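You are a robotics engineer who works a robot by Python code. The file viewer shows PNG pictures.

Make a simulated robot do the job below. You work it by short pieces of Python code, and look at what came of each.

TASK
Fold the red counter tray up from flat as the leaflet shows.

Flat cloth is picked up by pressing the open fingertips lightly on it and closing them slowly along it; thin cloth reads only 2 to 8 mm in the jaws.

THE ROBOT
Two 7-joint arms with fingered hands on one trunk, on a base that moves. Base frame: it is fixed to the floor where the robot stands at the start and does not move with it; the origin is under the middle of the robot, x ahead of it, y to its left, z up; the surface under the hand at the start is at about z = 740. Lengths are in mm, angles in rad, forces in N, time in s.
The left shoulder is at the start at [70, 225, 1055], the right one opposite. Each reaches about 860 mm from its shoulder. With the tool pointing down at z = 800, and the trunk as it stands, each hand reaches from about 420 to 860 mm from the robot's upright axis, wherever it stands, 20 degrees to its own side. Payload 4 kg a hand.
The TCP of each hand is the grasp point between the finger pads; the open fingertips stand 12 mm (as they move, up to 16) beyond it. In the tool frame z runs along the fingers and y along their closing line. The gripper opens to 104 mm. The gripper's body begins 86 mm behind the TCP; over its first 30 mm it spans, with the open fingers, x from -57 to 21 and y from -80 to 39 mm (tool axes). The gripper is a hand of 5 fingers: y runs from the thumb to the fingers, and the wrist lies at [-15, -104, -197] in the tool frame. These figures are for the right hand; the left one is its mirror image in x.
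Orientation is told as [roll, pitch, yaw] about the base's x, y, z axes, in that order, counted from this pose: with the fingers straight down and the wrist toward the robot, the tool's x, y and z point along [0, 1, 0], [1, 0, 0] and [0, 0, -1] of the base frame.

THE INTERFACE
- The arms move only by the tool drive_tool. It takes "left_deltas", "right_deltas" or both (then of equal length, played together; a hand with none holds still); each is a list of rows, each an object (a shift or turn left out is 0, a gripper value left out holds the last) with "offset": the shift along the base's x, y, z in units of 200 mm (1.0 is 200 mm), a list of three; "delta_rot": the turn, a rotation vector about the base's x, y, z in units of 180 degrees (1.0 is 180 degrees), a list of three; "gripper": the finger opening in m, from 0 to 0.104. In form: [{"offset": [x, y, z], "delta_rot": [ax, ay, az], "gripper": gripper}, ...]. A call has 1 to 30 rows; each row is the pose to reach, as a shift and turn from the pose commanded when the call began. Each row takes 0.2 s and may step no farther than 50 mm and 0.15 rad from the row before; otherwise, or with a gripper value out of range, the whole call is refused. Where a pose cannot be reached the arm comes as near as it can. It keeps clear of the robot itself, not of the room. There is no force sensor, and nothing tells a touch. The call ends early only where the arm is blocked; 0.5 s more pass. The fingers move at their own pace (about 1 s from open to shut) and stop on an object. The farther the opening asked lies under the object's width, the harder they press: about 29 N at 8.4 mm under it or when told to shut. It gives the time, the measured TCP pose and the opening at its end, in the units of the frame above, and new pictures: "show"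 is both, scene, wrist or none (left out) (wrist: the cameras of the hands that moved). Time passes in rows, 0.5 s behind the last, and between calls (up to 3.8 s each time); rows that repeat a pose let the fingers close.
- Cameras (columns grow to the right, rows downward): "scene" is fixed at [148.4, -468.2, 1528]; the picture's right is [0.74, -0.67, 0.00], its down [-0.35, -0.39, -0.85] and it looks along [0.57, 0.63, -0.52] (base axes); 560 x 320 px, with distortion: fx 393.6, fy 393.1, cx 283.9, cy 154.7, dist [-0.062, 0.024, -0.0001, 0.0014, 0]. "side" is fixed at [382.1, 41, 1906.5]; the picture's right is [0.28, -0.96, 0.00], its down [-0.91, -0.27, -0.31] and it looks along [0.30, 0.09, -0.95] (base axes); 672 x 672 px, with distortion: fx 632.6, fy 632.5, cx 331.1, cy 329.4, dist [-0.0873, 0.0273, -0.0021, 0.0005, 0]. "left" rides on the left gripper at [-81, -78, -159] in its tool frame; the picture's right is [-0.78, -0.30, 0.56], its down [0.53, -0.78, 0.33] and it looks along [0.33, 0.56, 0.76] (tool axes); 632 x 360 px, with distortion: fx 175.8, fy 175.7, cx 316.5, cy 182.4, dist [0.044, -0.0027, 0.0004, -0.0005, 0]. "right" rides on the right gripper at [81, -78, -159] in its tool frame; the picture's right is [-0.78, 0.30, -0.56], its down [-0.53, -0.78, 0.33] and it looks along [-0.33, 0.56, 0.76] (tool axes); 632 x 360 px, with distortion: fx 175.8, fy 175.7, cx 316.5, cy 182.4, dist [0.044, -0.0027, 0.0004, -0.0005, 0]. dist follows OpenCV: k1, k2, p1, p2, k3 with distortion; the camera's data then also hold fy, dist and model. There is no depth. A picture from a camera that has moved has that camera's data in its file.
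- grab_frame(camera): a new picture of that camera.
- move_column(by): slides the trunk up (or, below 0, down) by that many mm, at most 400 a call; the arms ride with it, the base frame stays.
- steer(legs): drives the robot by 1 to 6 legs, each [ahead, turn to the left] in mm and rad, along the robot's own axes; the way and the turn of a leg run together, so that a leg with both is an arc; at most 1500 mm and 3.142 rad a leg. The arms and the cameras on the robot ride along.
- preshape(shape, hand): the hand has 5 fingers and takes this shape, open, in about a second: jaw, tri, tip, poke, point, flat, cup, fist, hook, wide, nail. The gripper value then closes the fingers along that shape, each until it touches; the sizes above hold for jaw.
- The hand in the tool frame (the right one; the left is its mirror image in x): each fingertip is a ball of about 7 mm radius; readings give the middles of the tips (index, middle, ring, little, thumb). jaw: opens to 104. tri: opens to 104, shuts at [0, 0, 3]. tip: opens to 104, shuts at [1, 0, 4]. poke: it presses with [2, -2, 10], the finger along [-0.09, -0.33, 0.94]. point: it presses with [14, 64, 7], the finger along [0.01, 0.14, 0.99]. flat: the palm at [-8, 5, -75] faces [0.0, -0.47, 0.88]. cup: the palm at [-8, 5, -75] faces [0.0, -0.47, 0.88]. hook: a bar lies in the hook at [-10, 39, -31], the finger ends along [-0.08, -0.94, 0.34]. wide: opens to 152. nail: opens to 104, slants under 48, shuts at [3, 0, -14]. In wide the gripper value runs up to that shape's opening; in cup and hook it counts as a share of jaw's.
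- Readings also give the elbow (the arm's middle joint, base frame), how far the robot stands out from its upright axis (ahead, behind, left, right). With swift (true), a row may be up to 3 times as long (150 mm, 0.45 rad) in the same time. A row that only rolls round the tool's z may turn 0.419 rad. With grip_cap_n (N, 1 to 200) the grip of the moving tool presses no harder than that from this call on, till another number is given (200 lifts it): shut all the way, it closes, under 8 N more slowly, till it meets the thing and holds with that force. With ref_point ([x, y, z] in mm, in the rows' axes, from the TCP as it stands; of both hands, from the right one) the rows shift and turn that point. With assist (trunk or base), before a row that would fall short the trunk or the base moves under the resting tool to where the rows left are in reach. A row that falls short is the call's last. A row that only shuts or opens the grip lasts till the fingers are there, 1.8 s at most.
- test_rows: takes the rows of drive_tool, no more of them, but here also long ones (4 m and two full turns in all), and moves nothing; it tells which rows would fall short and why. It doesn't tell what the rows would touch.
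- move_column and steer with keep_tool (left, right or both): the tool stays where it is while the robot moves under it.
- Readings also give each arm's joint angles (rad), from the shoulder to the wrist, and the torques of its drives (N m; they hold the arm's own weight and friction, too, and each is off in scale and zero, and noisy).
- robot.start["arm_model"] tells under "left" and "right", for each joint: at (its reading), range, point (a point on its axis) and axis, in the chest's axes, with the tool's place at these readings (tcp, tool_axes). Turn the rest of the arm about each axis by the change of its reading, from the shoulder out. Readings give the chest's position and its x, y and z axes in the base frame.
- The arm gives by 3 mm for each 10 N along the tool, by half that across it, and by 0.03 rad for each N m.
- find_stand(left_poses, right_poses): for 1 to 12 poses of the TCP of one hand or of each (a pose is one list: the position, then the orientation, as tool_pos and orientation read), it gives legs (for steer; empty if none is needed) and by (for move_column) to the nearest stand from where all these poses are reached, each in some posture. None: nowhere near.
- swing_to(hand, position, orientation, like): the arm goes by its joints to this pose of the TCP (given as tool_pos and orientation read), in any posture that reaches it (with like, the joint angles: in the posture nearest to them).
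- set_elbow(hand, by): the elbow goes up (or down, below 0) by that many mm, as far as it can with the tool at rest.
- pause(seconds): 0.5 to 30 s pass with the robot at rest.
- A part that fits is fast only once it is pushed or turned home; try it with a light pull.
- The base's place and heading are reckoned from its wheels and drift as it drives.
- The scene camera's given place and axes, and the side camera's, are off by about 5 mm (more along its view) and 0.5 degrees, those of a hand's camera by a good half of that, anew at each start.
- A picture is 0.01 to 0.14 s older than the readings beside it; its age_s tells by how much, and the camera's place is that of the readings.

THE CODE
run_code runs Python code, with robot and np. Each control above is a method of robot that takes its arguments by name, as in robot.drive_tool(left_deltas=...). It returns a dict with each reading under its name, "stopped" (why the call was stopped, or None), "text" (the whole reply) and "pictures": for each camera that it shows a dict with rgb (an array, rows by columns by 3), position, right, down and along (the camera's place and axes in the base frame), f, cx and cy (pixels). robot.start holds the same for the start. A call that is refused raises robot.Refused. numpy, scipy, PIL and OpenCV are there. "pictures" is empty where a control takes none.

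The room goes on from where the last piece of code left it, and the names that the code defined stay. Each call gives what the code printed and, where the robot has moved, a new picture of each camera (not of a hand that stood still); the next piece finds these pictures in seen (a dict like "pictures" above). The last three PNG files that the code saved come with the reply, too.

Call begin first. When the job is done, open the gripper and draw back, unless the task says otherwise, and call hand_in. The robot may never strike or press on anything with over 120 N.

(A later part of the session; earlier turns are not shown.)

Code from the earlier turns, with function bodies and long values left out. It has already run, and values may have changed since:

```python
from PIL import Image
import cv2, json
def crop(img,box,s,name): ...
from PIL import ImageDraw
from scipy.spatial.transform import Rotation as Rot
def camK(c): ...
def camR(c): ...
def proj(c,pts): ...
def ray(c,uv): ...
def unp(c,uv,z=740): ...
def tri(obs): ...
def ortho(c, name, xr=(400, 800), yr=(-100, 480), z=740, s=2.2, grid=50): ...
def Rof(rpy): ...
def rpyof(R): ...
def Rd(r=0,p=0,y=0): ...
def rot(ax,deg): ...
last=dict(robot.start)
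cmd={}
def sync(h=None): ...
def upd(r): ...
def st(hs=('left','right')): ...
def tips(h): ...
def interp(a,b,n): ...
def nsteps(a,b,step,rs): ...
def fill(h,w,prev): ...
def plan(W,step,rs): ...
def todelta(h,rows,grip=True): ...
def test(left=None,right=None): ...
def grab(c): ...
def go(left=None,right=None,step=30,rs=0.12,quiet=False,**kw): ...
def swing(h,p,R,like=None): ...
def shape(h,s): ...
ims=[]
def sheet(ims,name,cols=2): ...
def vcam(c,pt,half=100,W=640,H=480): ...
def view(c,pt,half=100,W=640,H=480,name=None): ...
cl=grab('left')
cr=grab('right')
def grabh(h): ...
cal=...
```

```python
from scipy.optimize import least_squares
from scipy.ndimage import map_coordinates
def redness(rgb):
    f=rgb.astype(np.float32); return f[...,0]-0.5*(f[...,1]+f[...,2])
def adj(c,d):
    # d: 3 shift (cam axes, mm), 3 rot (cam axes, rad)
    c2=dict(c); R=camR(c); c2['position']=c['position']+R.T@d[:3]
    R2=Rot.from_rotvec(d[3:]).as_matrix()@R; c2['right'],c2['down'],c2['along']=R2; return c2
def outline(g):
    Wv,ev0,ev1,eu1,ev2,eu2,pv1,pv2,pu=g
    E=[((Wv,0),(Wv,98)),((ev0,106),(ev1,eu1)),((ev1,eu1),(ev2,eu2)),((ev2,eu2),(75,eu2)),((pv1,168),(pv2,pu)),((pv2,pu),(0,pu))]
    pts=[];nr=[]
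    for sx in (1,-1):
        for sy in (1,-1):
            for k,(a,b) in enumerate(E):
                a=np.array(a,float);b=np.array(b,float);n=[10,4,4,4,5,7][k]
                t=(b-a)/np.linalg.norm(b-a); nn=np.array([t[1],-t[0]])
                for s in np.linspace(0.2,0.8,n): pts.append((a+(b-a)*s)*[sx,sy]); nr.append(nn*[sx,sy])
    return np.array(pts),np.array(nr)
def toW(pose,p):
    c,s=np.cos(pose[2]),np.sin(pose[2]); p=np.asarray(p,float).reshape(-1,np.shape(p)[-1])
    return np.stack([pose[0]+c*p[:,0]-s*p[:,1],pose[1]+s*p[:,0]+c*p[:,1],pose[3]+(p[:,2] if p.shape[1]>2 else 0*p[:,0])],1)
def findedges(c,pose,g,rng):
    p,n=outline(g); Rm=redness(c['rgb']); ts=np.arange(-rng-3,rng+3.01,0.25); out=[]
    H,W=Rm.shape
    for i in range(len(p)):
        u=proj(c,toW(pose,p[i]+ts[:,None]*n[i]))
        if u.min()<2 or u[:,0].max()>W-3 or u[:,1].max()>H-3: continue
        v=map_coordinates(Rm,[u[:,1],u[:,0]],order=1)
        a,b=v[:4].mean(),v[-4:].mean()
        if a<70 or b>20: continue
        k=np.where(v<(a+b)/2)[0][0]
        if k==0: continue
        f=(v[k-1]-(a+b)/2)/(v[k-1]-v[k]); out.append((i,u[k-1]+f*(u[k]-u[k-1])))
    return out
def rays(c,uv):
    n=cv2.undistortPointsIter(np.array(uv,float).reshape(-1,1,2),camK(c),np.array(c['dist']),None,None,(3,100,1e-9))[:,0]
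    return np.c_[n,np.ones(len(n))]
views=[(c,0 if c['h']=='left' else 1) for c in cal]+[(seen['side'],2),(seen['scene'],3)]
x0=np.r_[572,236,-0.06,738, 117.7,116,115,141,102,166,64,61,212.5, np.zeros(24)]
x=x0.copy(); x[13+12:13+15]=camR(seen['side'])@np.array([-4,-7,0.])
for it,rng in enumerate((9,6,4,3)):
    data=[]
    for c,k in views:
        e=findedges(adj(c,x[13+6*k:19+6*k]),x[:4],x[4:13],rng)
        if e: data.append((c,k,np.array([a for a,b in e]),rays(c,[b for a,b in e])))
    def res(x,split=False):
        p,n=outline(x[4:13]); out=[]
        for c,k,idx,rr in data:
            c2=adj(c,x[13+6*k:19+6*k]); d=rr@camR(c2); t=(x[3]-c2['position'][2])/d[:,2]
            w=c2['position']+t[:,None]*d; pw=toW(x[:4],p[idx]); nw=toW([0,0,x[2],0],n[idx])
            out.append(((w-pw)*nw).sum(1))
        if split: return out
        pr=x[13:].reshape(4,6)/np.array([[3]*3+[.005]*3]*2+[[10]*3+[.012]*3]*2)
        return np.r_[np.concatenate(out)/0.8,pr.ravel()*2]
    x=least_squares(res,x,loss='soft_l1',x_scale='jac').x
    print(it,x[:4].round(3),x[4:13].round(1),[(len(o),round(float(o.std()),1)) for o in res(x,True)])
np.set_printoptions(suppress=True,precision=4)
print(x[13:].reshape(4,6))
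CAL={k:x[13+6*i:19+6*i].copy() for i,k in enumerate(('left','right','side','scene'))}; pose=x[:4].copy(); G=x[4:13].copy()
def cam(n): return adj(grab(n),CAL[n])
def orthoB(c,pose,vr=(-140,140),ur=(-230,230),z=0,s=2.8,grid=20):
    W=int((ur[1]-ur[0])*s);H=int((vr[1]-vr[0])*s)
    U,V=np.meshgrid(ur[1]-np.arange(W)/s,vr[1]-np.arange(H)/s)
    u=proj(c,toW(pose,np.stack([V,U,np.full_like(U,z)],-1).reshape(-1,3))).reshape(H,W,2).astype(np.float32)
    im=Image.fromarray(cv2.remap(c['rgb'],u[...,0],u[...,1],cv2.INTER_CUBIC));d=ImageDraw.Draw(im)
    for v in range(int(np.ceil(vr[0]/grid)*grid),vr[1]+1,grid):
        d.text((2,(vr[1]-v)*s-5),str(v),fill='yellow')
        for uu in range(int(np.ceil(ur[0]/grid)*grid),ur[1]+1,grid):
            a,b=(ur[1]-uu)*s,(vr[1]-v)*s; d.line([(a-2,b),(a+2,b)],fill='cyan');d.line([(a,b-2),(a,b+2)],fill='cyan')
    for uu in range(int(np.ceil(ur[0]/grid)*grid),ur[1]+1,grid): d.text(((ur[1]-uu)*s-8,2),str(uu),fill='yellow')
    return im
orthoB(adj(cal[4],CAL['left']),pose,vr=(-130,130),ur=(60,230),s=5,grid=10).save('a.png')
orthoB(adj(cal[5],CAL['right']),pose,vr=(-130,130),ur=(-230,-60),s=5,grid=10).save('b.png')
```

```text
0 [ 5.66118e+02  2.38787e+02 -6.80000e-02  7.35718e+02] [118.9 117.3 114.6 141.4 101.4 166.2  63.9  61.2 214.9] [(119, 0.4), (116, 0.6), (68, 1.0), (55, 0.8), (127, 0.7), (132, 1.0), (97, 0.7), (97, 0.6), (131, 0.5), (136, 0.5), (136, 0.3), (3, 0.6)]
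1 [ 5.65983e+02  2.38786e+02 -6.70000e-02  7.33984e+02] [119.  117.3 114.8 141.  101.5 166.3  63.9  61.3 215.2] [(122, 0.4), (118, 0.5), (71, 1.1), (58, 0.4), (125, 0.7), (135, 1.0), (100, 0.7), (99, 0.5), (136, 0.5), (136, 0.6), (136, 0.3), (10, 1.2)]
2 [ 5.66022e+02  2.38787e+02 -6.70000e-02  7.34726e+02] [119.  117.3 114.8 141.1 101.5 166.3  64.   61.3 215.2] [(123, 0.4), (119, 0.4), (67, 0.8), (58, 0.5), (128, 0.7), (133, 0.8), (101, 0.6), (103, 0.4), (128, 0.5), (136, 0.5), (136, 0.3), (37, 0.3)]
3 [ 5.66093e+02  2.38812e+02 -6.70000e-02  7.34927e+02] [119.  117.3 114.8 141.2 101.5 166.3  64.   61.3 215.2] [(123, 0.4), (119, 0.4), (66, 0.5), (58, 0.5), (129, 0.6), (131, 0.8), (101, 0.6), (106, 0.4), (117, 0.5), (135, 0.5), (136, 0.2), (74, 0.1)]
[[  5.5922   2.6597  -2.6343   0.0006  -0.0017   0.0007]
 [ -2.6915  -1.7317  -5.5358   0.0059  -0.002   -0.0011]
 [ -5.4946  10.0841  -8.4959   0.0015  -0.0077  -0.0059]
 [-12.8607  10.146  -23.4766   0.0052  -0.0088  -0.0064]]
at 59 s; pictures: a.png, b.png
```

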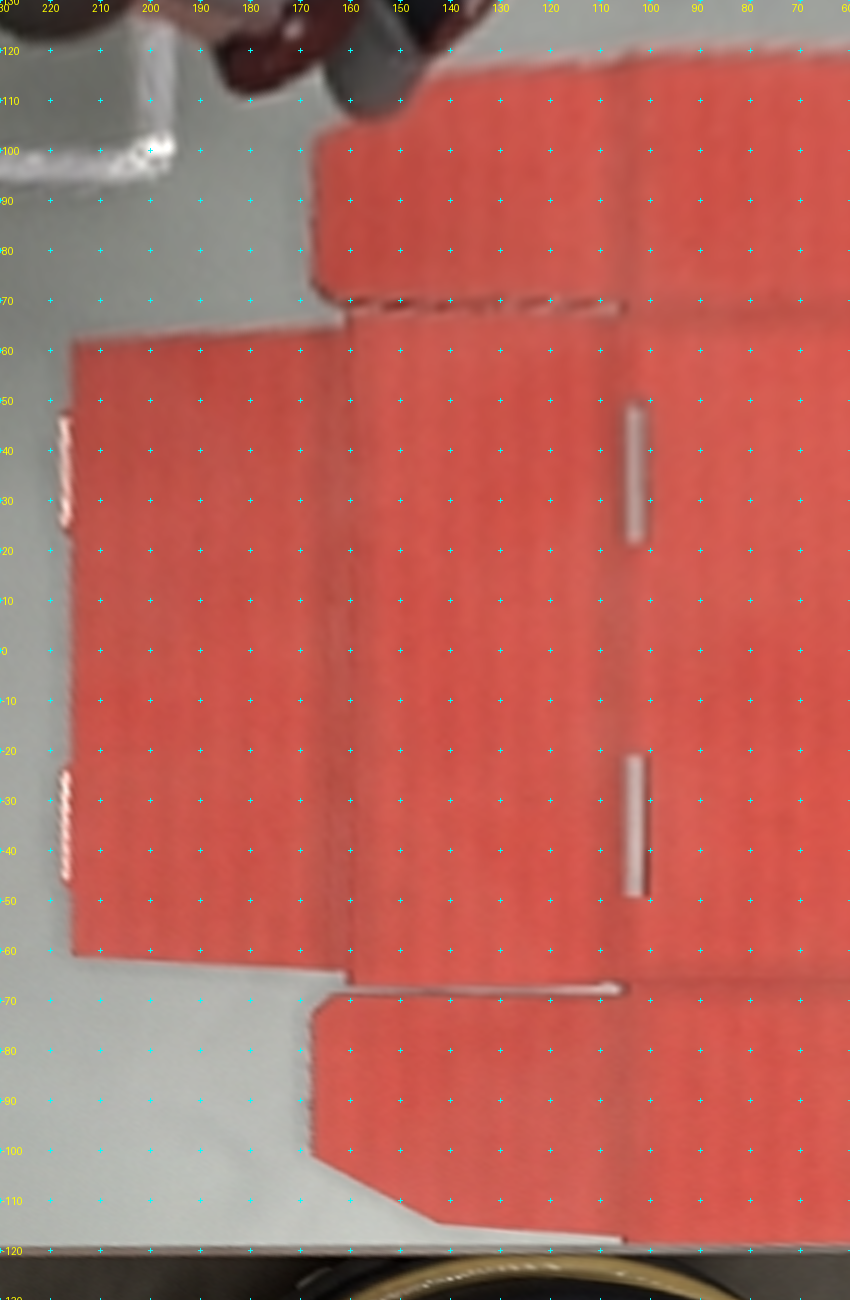

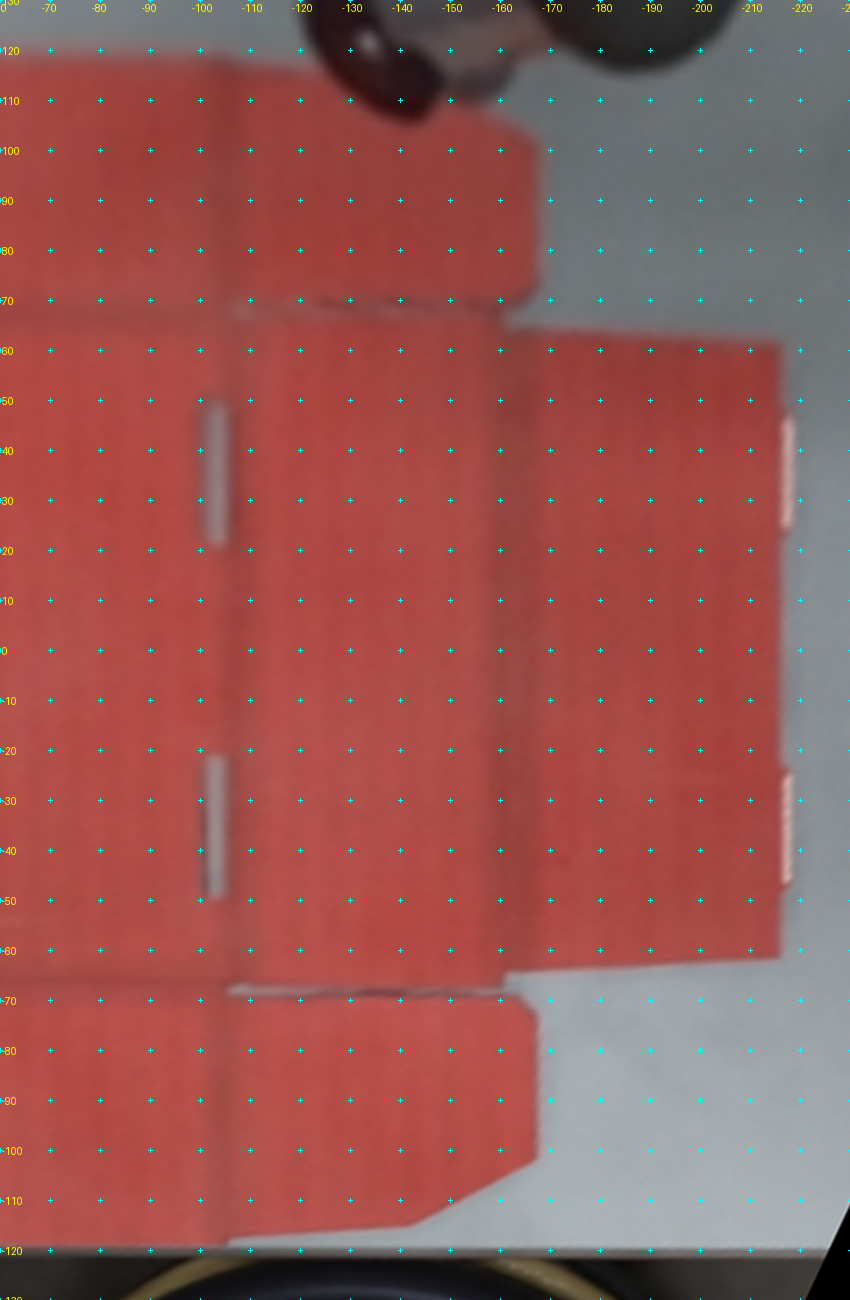

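```python
print(last['left_fingertips'],last['right_fingertips'])
go(left=[([600,380,800],Rd(0,0,-45)),([566,310,765],None)],right=[([600,100,800],Rd(0,0,45)),([566,165,765],None)])
for z in (757,754,752,750,748,746,744):
    go(left=[([566,310,z],)],right=[([566,165,z],)],quiet=True)
    print(z,[(np.array(last[h+'_tool_pos']).round(1).tolist(),(tips(h)[0]).round(1).tolist(),last[h+'_fingertips'][0]) for h in ('left','right')], last['chest position'][2])
    print('   ',last['left_joint torques'],last['right_joint torques'])
    if max(last[h+'_tool_pos'][2]-z for h in ('left','right'))>3: break
```

```text
[[-2.5, -0.9, 3.3], [9.5, -4.1, -46.1], [24.8, -7.3, -54.9], [36.4, -7.4, -61.2], [-6.1, -3.3, -41.1]] [[4.3, -10.1, -1.8], [-9.7, -3.6, -47.0], [-25.0, -7.3, -56.0], [-36.9, -9.1, -60.8], [16.1, 6.0, -38.8]]
left [566.6 308.9 765.3] rpy [  0.2  -0.1 -45.3] open 0.0 poke err [ 0.6 -1.1  0.3] [ 0.  -0.2 -0.3]
right [564.6 167.1 764.8] rpy [-0.1  0.1 44.7] open 0.1 poke err [-1.4  2.1 -0.2] [-0.1  0.  -0.3]
757 [([566.7, 308.6, 756.5], [564.3, 307.5, 753.2], [-2.5, -0.9, 3.3]), ([564.5, 166.3, 756.7], [554.3, 162.2, 758.5], [4.3, -10.1, -1.8])] 1054.5
    [17.39, 2.9, 10.24, 5.49, -0.09, 0.87, 0.03] [14.55, 1.45, 7.02, 3.52, -0.28, 0.79, -0.08]
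754 [([565.1, 309.5, 753.9], [562.7, 308.4, 750.6], [-2.5, -0.9, 3.3]), ([564.8, 166.1, 754.1], [554.6, 162.0, 755.9], [4.3, -10.1, -1.8])] 1054.5
    [17.41, 3.26, 9.93, 4.95, -0.3, 0.95, 0.03] [14.15, 0.9, 7.32, 3.27, -0.28, 0.8, -0.13]
752 [([567.3, 309.1, 754.1], [564.9, 308.0, 750.8], [-2.5, -0.9, 3.3]), ([563.9, 166.3, 751.8], [553.7, 162.2, 753.6], [4.3, -10.1, -1.8])] 1054.5
    [16.85, 4.05, 9.5, 4.89, -0.05, 0.94, -0.05] [14.24, 0.81, 7.3, 3.28, -0.23, 0.83, -0.16]
750 [([567.6, 309.0, 753.6], [564.4, 308.1, 751.2], [-2.9, -1.6, 2.4]), ([566.0, 166.2, 749.1], [555.8, 162.1, 750.9], [4.3, -10.1, -1.8])] 1054.6
    [15.83, 3.26, 8.05, 4.38, -0.09, 0.36, -0.07] [14.21, 0.9, 7.22, 3.19, -0.22, 0.76, -0.14]
at 63 s; pictures: scene, right, left, side
```

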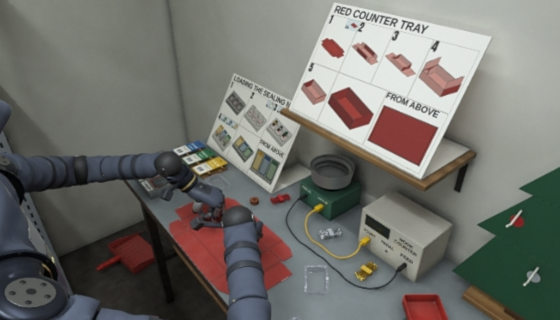

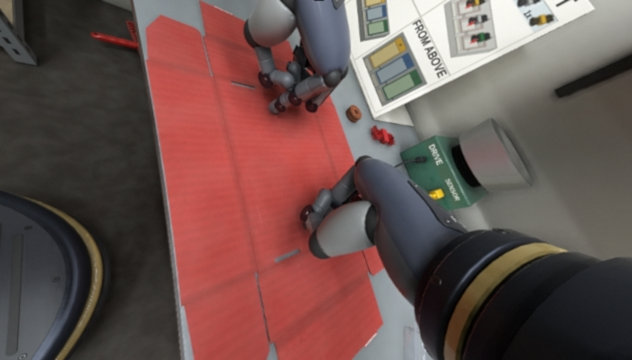

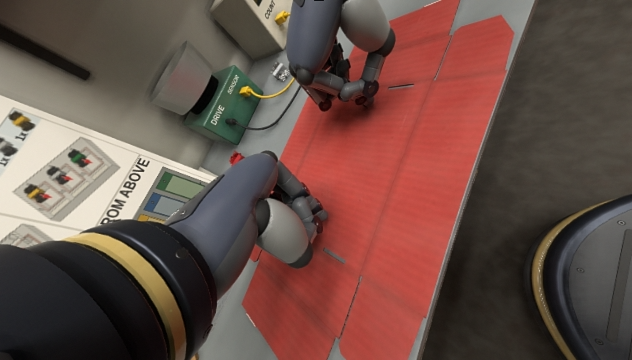

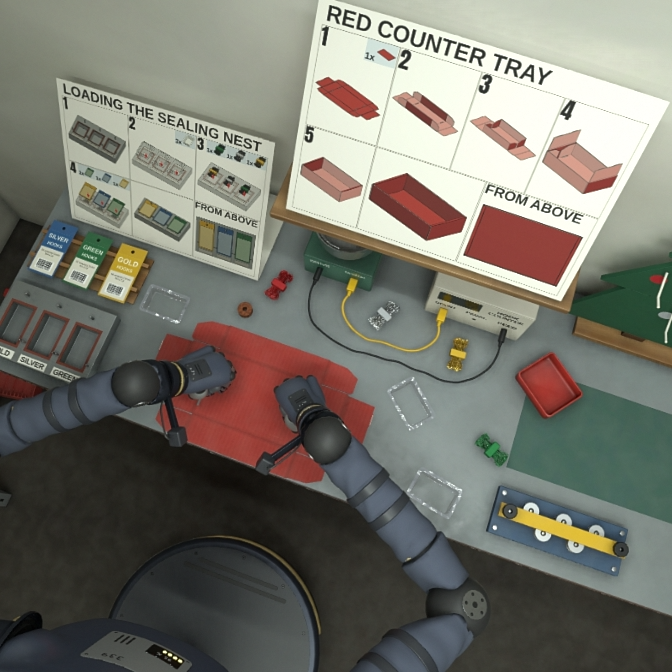

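```python
for z in (749,747.5,746,744.5):
    go(right=[([566,165,z],)],quiet=True)
    print(z,[(np.array(last[h+'_tool_pos']).round(1).tolist(),(tips(h)[0]).round(1).tolist(),last[h+'_fingertips'][0]) for h in ('left','right')])
    print('   ',last['left_joint torques'],last['right_joint torques'])
    if last['right_tool_pos'][2]-z>3: break
cl=grabh('left');cr=grabh('right')
touch=[(cl,cr,tips('left'),tips('right'))]
def mark(v,pts,col='lime',r=None):
    im=Image.fromarray(v['rgb']);d=ImageDraw.Draw(im)
    for p in np.reshape(pts,(-1,3)):
        u=proj(v,p)[0]; rr=7*v['f']/np.linalg.norm(p-v['position']) if r is None else r
        d.ellipse([u[0]-rr,u[1]-rr,u[0]+rr,u[1]+rr],outline=col)
    v['rgb']=np.array(im); return v
sheet([mark(view(c,tips(h)[0]+[0,0,15],55),tips(h))['rgb'] for c in (cl,cr) for h in ('left','right')],'a.png')
```

```text
749 [([566.8, 308.9, 753.6], [563.8, 308.0, 751.6], [-2.8, -1.5, 2.0]), ([564.8, 166.3, 749.0], [554.6, 162.2, 750.8], [4.3, -10.1, -1.8])]
    [15.69, 2.93, 7.99, 3.81, -0.26, 0.58, -0.07] [14.52, 1.56, 7.44, 3.72, -0.24, 0.66, -0.09]
747.5 [([566.1, 309.8, 752.1], [565.1, 308.2, 748.8], [-1.8, 0.4, 3.3]), ([564.3, 166.4, 748.5], [552.8, 161.2, 750.7], [4.4, -11.8, -2.2])]
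    [15.41, 3.79, 7.89, 4.08, -0.27, 0.5, -0.03] [13.91, 1.82, 6.86, 3.36, -0.21, 0.62, -0.1]
746 [([565.9, 309.8, 752.3], [564.6, 307.2, 749.4], [-2.8, 0.9, 2.9]), ([564.2, 165.9, 748.7], [553.2, 160.6, 749.8], [4.0, -11.5, -1.1])]
    [15.69, 3.13, 8.24, 3.86, -0.25, 0.58, -0.02] [13.19, 1.81, 6.2, 2.94, -0.25, 0.63, -0.17]
744.5 [([566.0, 309.7, 751.9], [564.9, 308.4, 748.8], [-1.7, 0.1, 3.1]), ([565.2, 166.4, 749.2], [554.3, 161.0, 751.1], [3.9, -11.5, -1.9])]
    [15.48, 3.15, 7.63, 3.42, -0.28, 0.48, -0.03] [11.63, 0.78, 4.48, 2.23, 0.0, 0.11, -0.22]
at 66 s; pictures: scene, side, a.png
```

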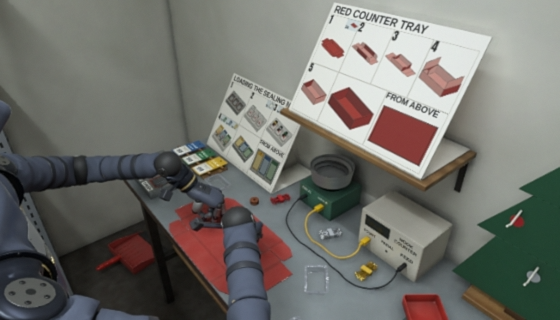

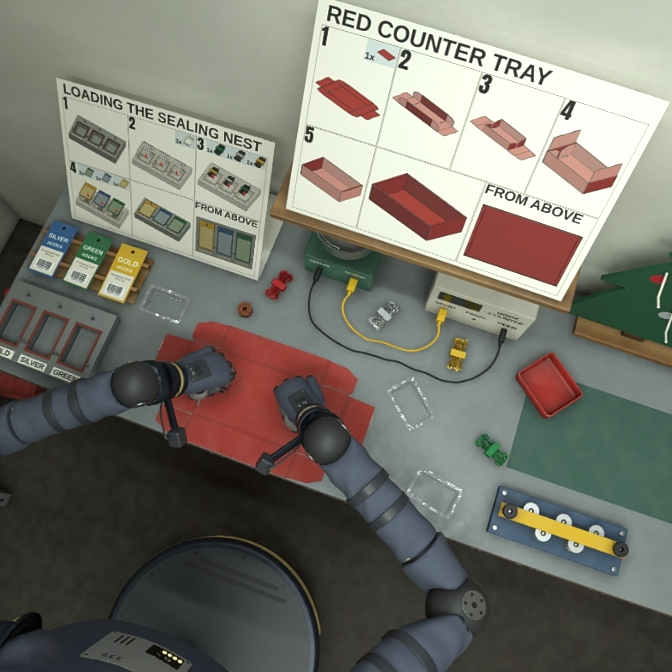

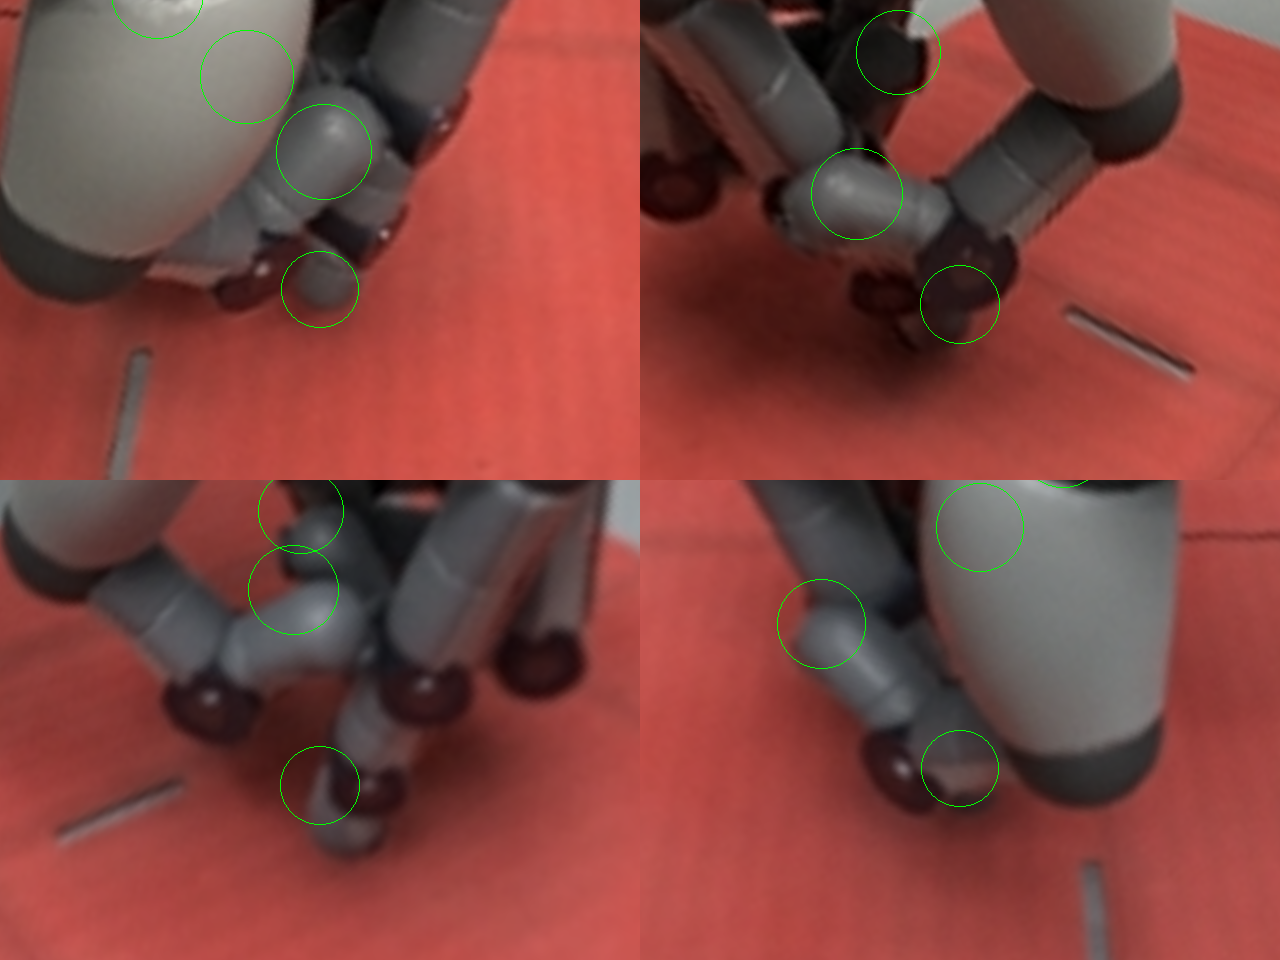

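```python
go(left=[([566,310,790],)],right=[([566,165,790],)],quiet=True)
ZT=741.5
x[3]=ZT
for k in range(4): x[13+6*k:16+6*k]+=camR([cal[0],cal[1],seen['side'],seen['scene']][k])@np.array([0,0,6.5])
f=lambda y:res(np.r_[y[:3],ZT,y[3:]])
y=least_squares(f,np.r_[x[:3],x[4:]],loss='soft_l1',x_scale='jac').x; x=np.r_[y[:3],ZT,y[3:]]
print(x[:4],x[4:13].round(1),[round(float(o.std()),1) for o in res(x,True)]);print(x[13:].reshape(4,6))
CAL={k:x[13+6*i:19+6*i].copy() for i,k in enumerate(('left','right','side','scene'))}; pose=x[:4].copy(); G=x[4:13].copy()
def B(v,u,z=0): return toW(pose,[[v,u,z]])[0]
def RB(yaw=0,pitch=0,roll=0):
    # hand-frame roll & pitch first, then yaw relative to blank
    return Rd(roll,pitch,yaw+np.degrees(pose[2]))
def invB(p):
    p=np.asarray(p,float); c,s=np.cos(pose[2]),np.sin(pose[2]); d=p-[pose[0],pose[1],pose[3]]
    return np.stack([c*d[...,0]+s*d[...,1],-s*d[...,0]+c*d[...,1],d[...,2]],-1)
def at(p,R,off): return np.array(p,float)-R@np.array(off,float)
cl2,cr2=adj(cl,CAL['left']),adj(cr,CAL['right']); tl,tr=touch[0][2:]
sheet([mark(view(c,t[0]+[0,0,15],55),t)['rgb'] for c in (cl2,cr2) for t in (tl,tr)],'a.png')
go(right=[(B(40,-90,70),RB(0))],left=[(B(-35,75,45),RB(-70))])
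shape('right','nail'); go(right=[(None,None,44)]); upd(robot.pause(seconds=1)); print(last['right_fingertips'],last['left_fingertips'],last['left_joint angles'])
```

```text
[566.1155 238.8078  -0.067  741.5   ] [119.  117.3 114.8 141.1 101.5 166.3  64.   61.3 215.2] [0.4, 0.4, 0.5, 0.5, 0.6, 0.8, 0.6, 0.4, 0.5, 0.5, 0.2, 0.1]
[[  1.953    0.494   -7.5984   0.0005  -0.0016   0.0007]
 [  0.938   -3.9503 -10.5135   0.0059  -0.0021  -0.0011]
 [ -5.4445   8.2897 -14.6457   0.0013  -0.0077  -0.0059]
 [-13.0545   5.5918 -26.5022   0.0043  -0.0088  -0.0059]]
left [537.3 315.3 786.7] rpy [  0.1  -0.2 -73.6] open 0.0 poke err [ 1.1 -0.7  0.2] [-0.1 -0.2  0.3]
right [600.5 147.2 812.3] rpy [ 0.2 -0.1 -4.2] open 0.1 poke err [0.5 0.9 0.8] [ 0.2 -0.1 -0.3]
right nail 91.9 [[0.1, 57.6, 3.0], [-9.7, -3.6, -47.0], [-25.0, -7.3, -56.0], [-36.6, -8.9, -62.0], [1.7, -56.1, 1.9]]
right [600.3 147.2 812.3] rpy [ 0.2 -0.2 -4.1] open 44.6 nail err [0.3 0.9 0.8] [ 0.2 -0.2 -0.2]
[[1.2, 29.5, -13.8], [-9.7, -3.6, -47.0], [-25.0, -7.6, -55.6], [-36.4, -8.8, -62.7], [1.9, -30.3, -15.1]] [[-1.7, 0.1, 3.1], [9.5, -4.1, -46.1], [24.8, -7.3, -54.9], [36.4, -7.4, -61.2], [-6.1, -3.3, -41.1]] [0.932, 0.73, -0.944, 1.845, 1.356, -1.218, -0.323]
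at 73 s; pictures: scene, right, left, side, a.png
```

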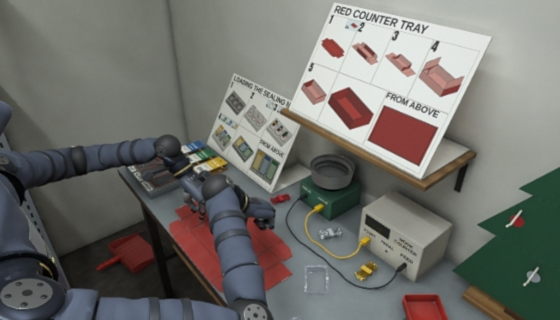

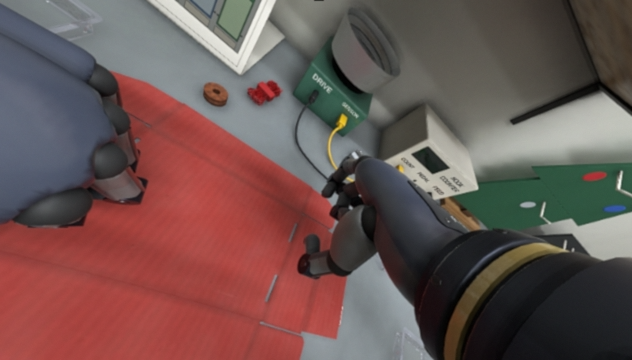

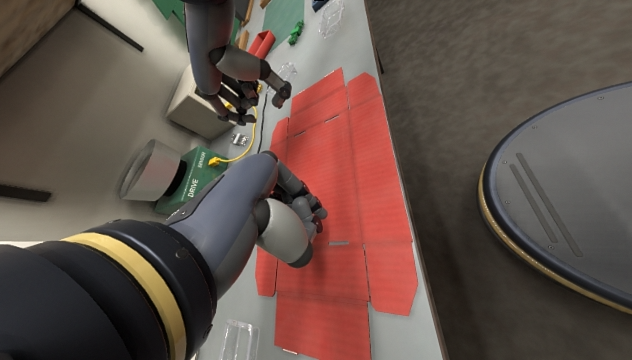

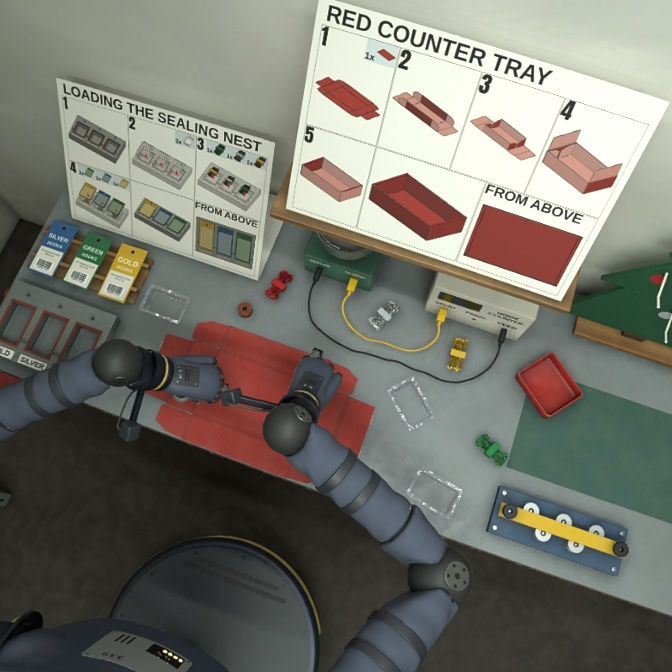

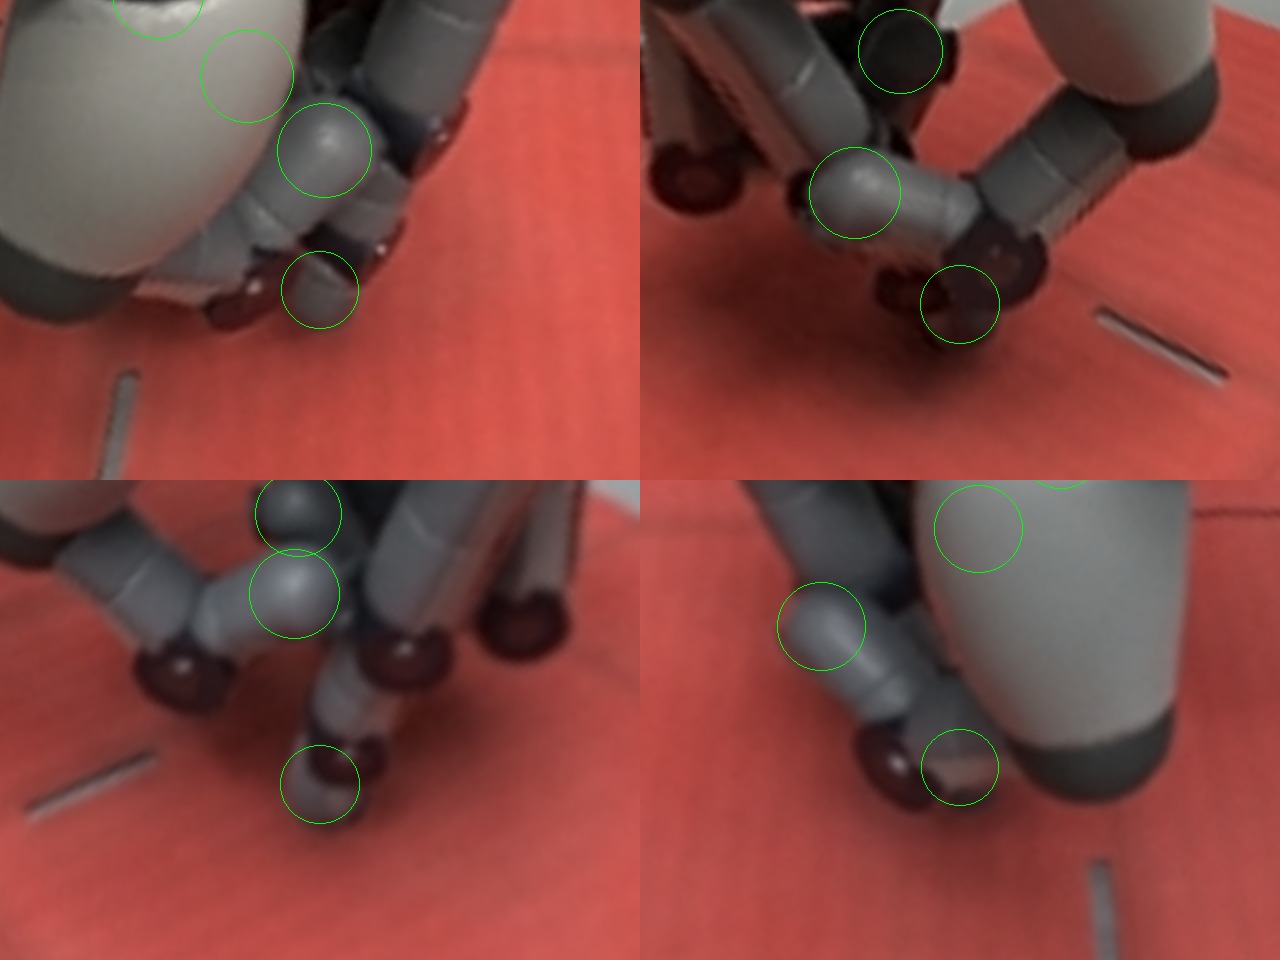

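```python
go(left=[(B(-35,80,20),RB(-70)),(B(-35,80,8),)],step=15)
R=RB(0,5); IX=[1.2,29.5,-13.8]
go(right=[(at(B(133,-55,40),R,IX),R),(at(B(133,-55,15),R,IX),R)])
for z in (11,9,7.5,6,4.5,3):
    go(right=[(at(B(133,-55,z),R,IX),R)],quiet=True)
    e=last['right_tool_pos'][2]-cmd['right'][0][2]
    print(z,round(e,1),invB(tips('right'))[[0,4]].round(1).tolist(),last['right_fingertips'][0],last['right_joint torques'])
    if e>2: break
def look(pt,half=60,name='a.png',cams=('left','right'),mk=False):
    vs=[view(cam(n),pt,half) for n in cams]
    if mk: vs=[mark(v,np.r_[tips('left'),tips('right')]) for v in vs]
    sheet([v['rgb'] for v in vs],name); return vs
vs=look(B(110,-55,15),60)
```

```text
left [536.3 318.7 751.9] rpy [  0.1  -0.3 -74. ] open 0.0 poke err [-0.3 -2.3  2.4] [-0.3 -0.2 -0.2]
right [663.6 176.3 747.1] rpy [ 0.2  5.  -4. ] open 43.8 nail err [-0.9  0.4  1.8] [ 0.2  0.  -0.1]
11 1.3 [[132.8, -55.1, 12.3], [73.3, -54.3, 18.8]] [1.2, 29.5, -13.8] [17.47, -1.16, 6.15, 3.3, -0.62, 0.48, -0.18]
9 1.0 [[131.8, -55.2, 10.0], [72.3, -54.3, 16.5]] [1.2, 29.5, -13.8] [17.34, -0.24, 6.35, 4.0, -0.72, 0.47, -0.09]
7.5 0.2 [[132.7, -54.3, 7.7], [73.2, -53.5, 14.2]] [1.2, 29.5, -13.8] [17.67, -1.09, 6.3, 3.84, -0.65, 0.35, -0.13]
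6 1.2 [[132.4, -54.0, 7.2], [72.9, -53.2, 13.7]] [1.2, 29.5, -13.8] [17.12, -0.08, 6.07, 3.92, -0.69, 0.48, -0.14]
4.5 0.1 [[130.9, -56.0, 4.6], [71.4, -55.2, 11.1]] [1.2, 29.5, -13.8] [17.04, -0.48, 6.1, 3.35, -0.61, 0.38, -0.1]
3 2.3 [[131.5, -54.5, 6.8], [72.8, -53.1, 11.7]] [0.7, 28.6, -15.1] [15.65, 0.61, 5.52, 3.27, -0.5, 0.17, -0.13]
at 78 s; pictures: scene, right, left, side, a.png
```

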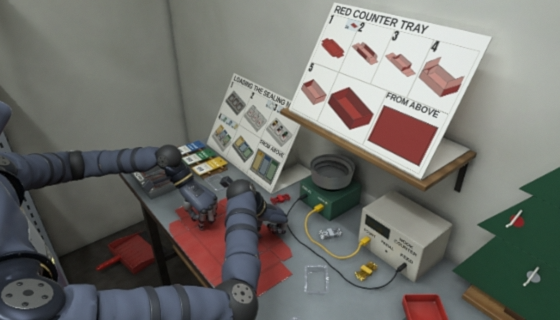

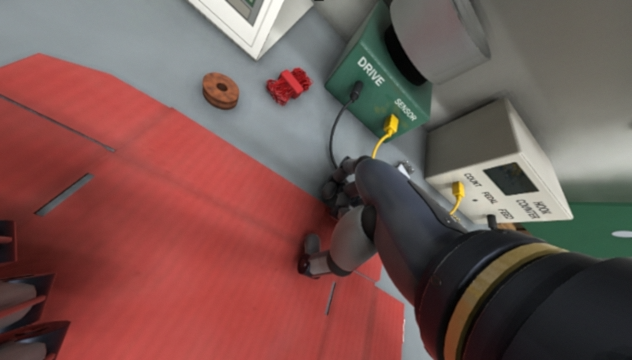

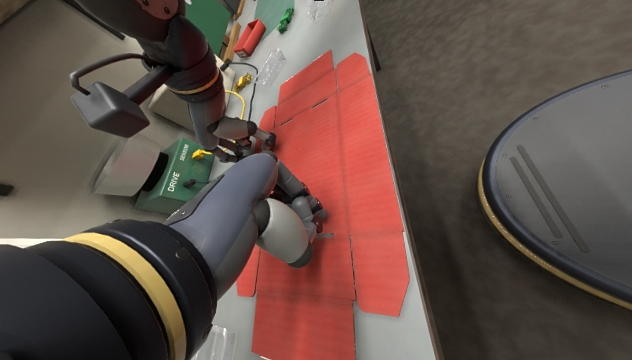

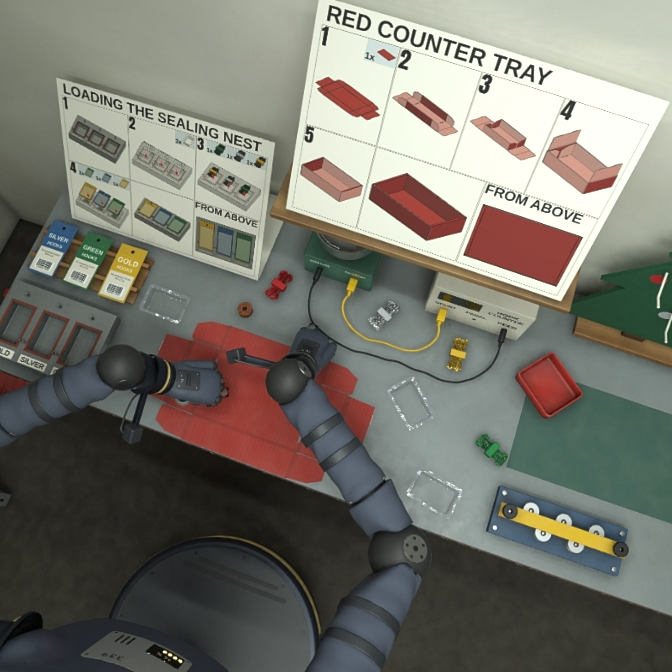

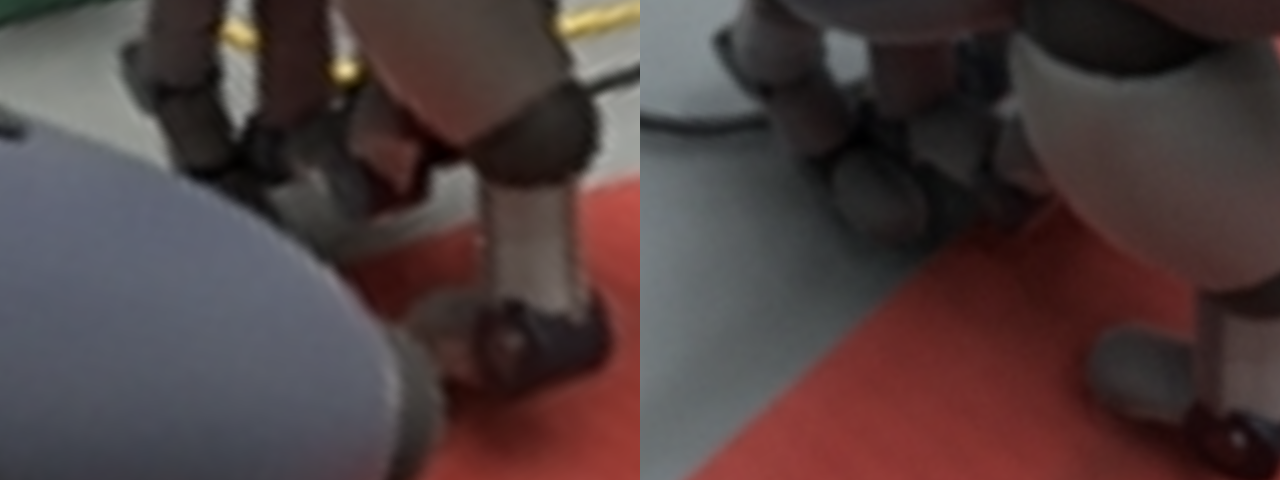

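```python
ims=[]
for v in (127,122,117,112):
    go(right=[(at(B(v,-55,3.5),R,IX),R)],quiet=True,step=2.5)
    print(v,(np.array(last['right_tool_pos'])-cmd['right'][0]).round(1),invB(tips('right'))[[0,4]].round(1).tolist(),last['right_fingertips'][0],last['right_joint torques'])
    ims.append(view(cam('right'),B(115,-40,5),50)['rgb'])
    if np.linalg.norm((np.array(last['right_tool_pos'])-cmd['right'][0])[:2])>4: break
sheet(ims,'a.png')
orthoB(cam('side'),pose).save('b.png')
```

```text
127 [-0.6  0.1  2.8] [[127.1, -54.3, 6.5], [66.8, -54.2, 12.7]] [2.0, 30.3, -14.0] [15.0, 0.11, 5.63, 3.35, -0.27, 0.02, -0.15]
122 [-0.8  1.   3.3] [[122.2, -54.2, 6.4], [61.6, -53.4, 13.1]] [1.2, 30.6, -13.3] [14.35, -0.23, 5.15, 3.5, 0.03, -0.13, -0.21]
117 [-1.2  0.4  3.9] [[115.8, -55.1, 7.4], [56.3, -53.9, 13.7]] [1.0, 29.5, -13.7] [14.2, -1.15, 5.03, 3.94, 0.36, 0.07, -0.22]
112 [ 0.  -1.2  1.9] [[111.4, -56.4, 5.6], [52.6, -55.5, 11.8]] [1.1, 28.8, -13.9] [14.57, -1.45, 5.54, 3.9, 0.2, 0.07, -0.24]
at 82 s; pictures: scene, right, side, a.png, b.png
```

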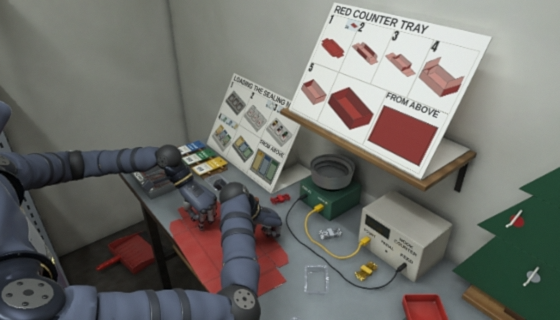

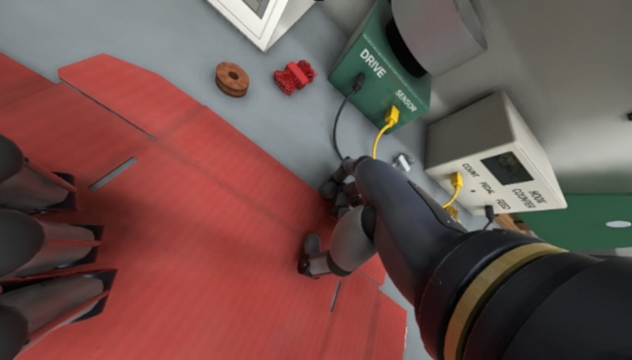

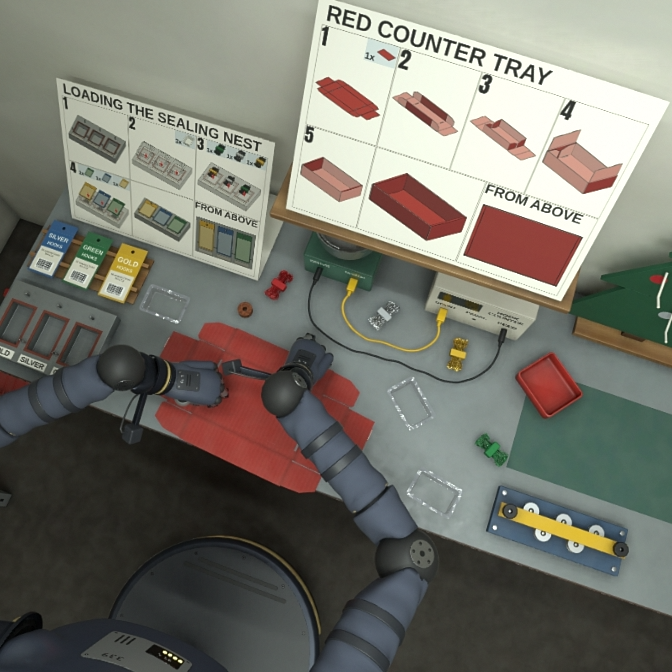

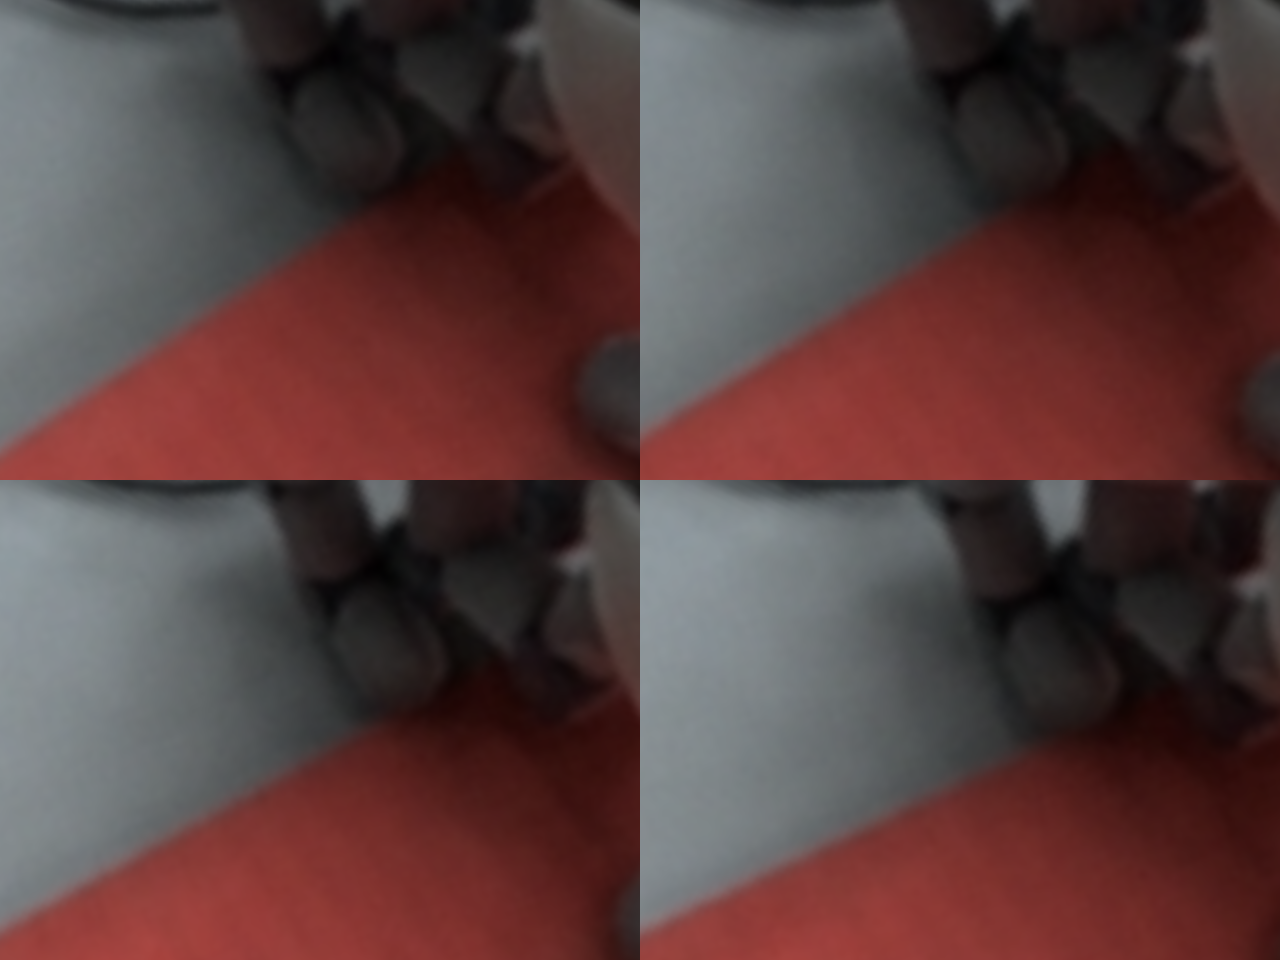

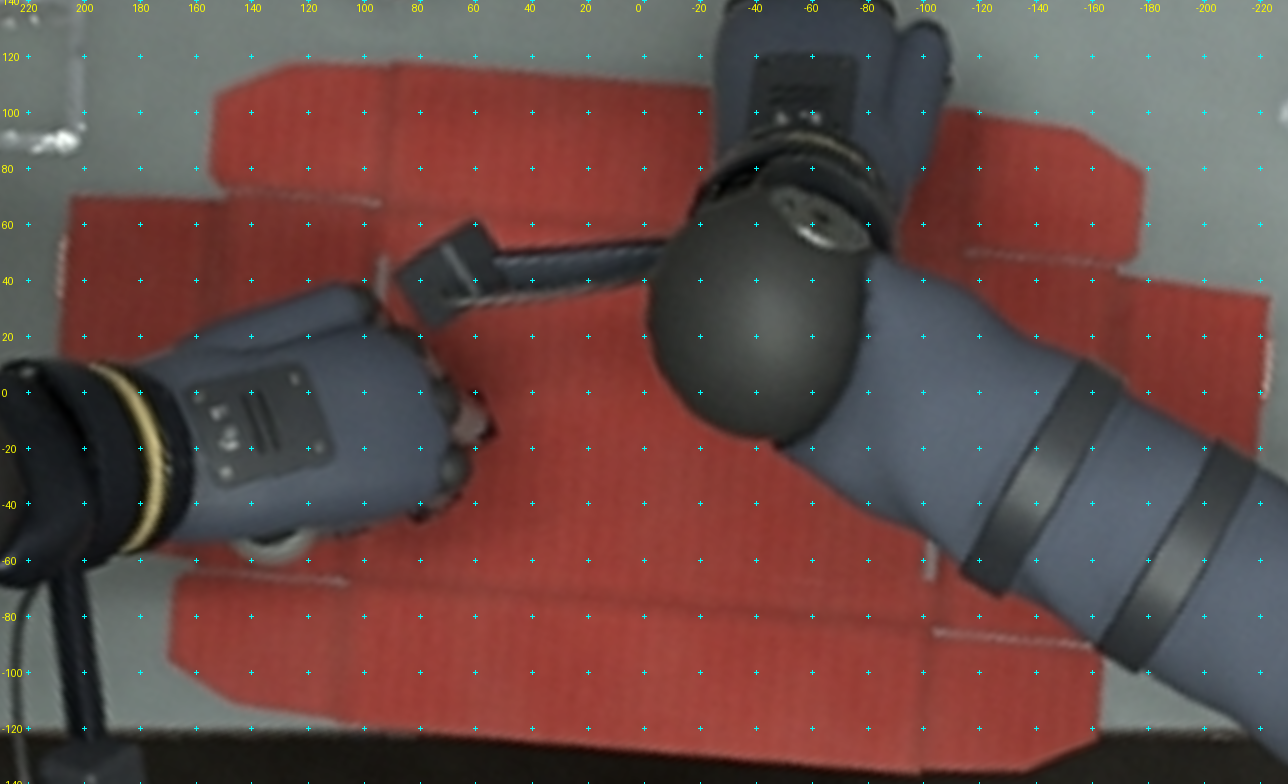

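```python
go(right=[(at(B(118,-55,6),R,IX),R),(at(B(118,-70,40),R,IX),R),(B(30,-150,70),RB(30))],left=[(B(-35,80,10),),(B(-35,85,40),),(B(0,140,70),RB(-60))],quiet=True)
def fitflat(cs,pose,rngs=(14,8,4,3)):
    pose=pose.copy()
    for rng in rngs:
        data=[]
        for c in cs:
            e=findedges(c,pose,G,rng)
            if e:
                d=rays(c,[b for a,b in e])@camR(c); t=(ZT-c['position'][2])/d[:,2]
                data.append((np.array([a for a,b in e]),c['position']+t[:,None]*d))
        p,n=outline(G)
        def rs(q): return np.concatenate([((w-toW([*q,ZT],p[i]))*toW([0,0,q[2],0],n[i])).sum(1) for i,w in data])
        pose[:3]=least_squares(rs,pose[:3],loss='soft_l1',x_scale=[1,1,.01]).x
    print('pose',pose[:2].round(1),np.degrees(pose[2]).round(1),len(rs(pose[:3])),np.median(abs(rs(pose[:3]))).round(2))
    return pose
pose0=pose.copy()
pose[:2]=B(-8,-4)[:2]; pose[2]-=0.085
pose=fitflat([cam(n) for n in ('side','left','right')],pose)
shape('left','jaw')
orthoB(cam('side'),pose).save('b.png')
```

```text
pose [557.5 235.2] -8.9 296 0.49
left jaw 94.5 [[-3.4, 56.2, 3.7], [11.1, 50.6, 5.1], [27.0, 51.1, 3.1], [45.0, 49.3, -15.7], [-0.9, -55.8, 1.8]]
at 85 s; pictures: scene, right, left, side, b.png
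```

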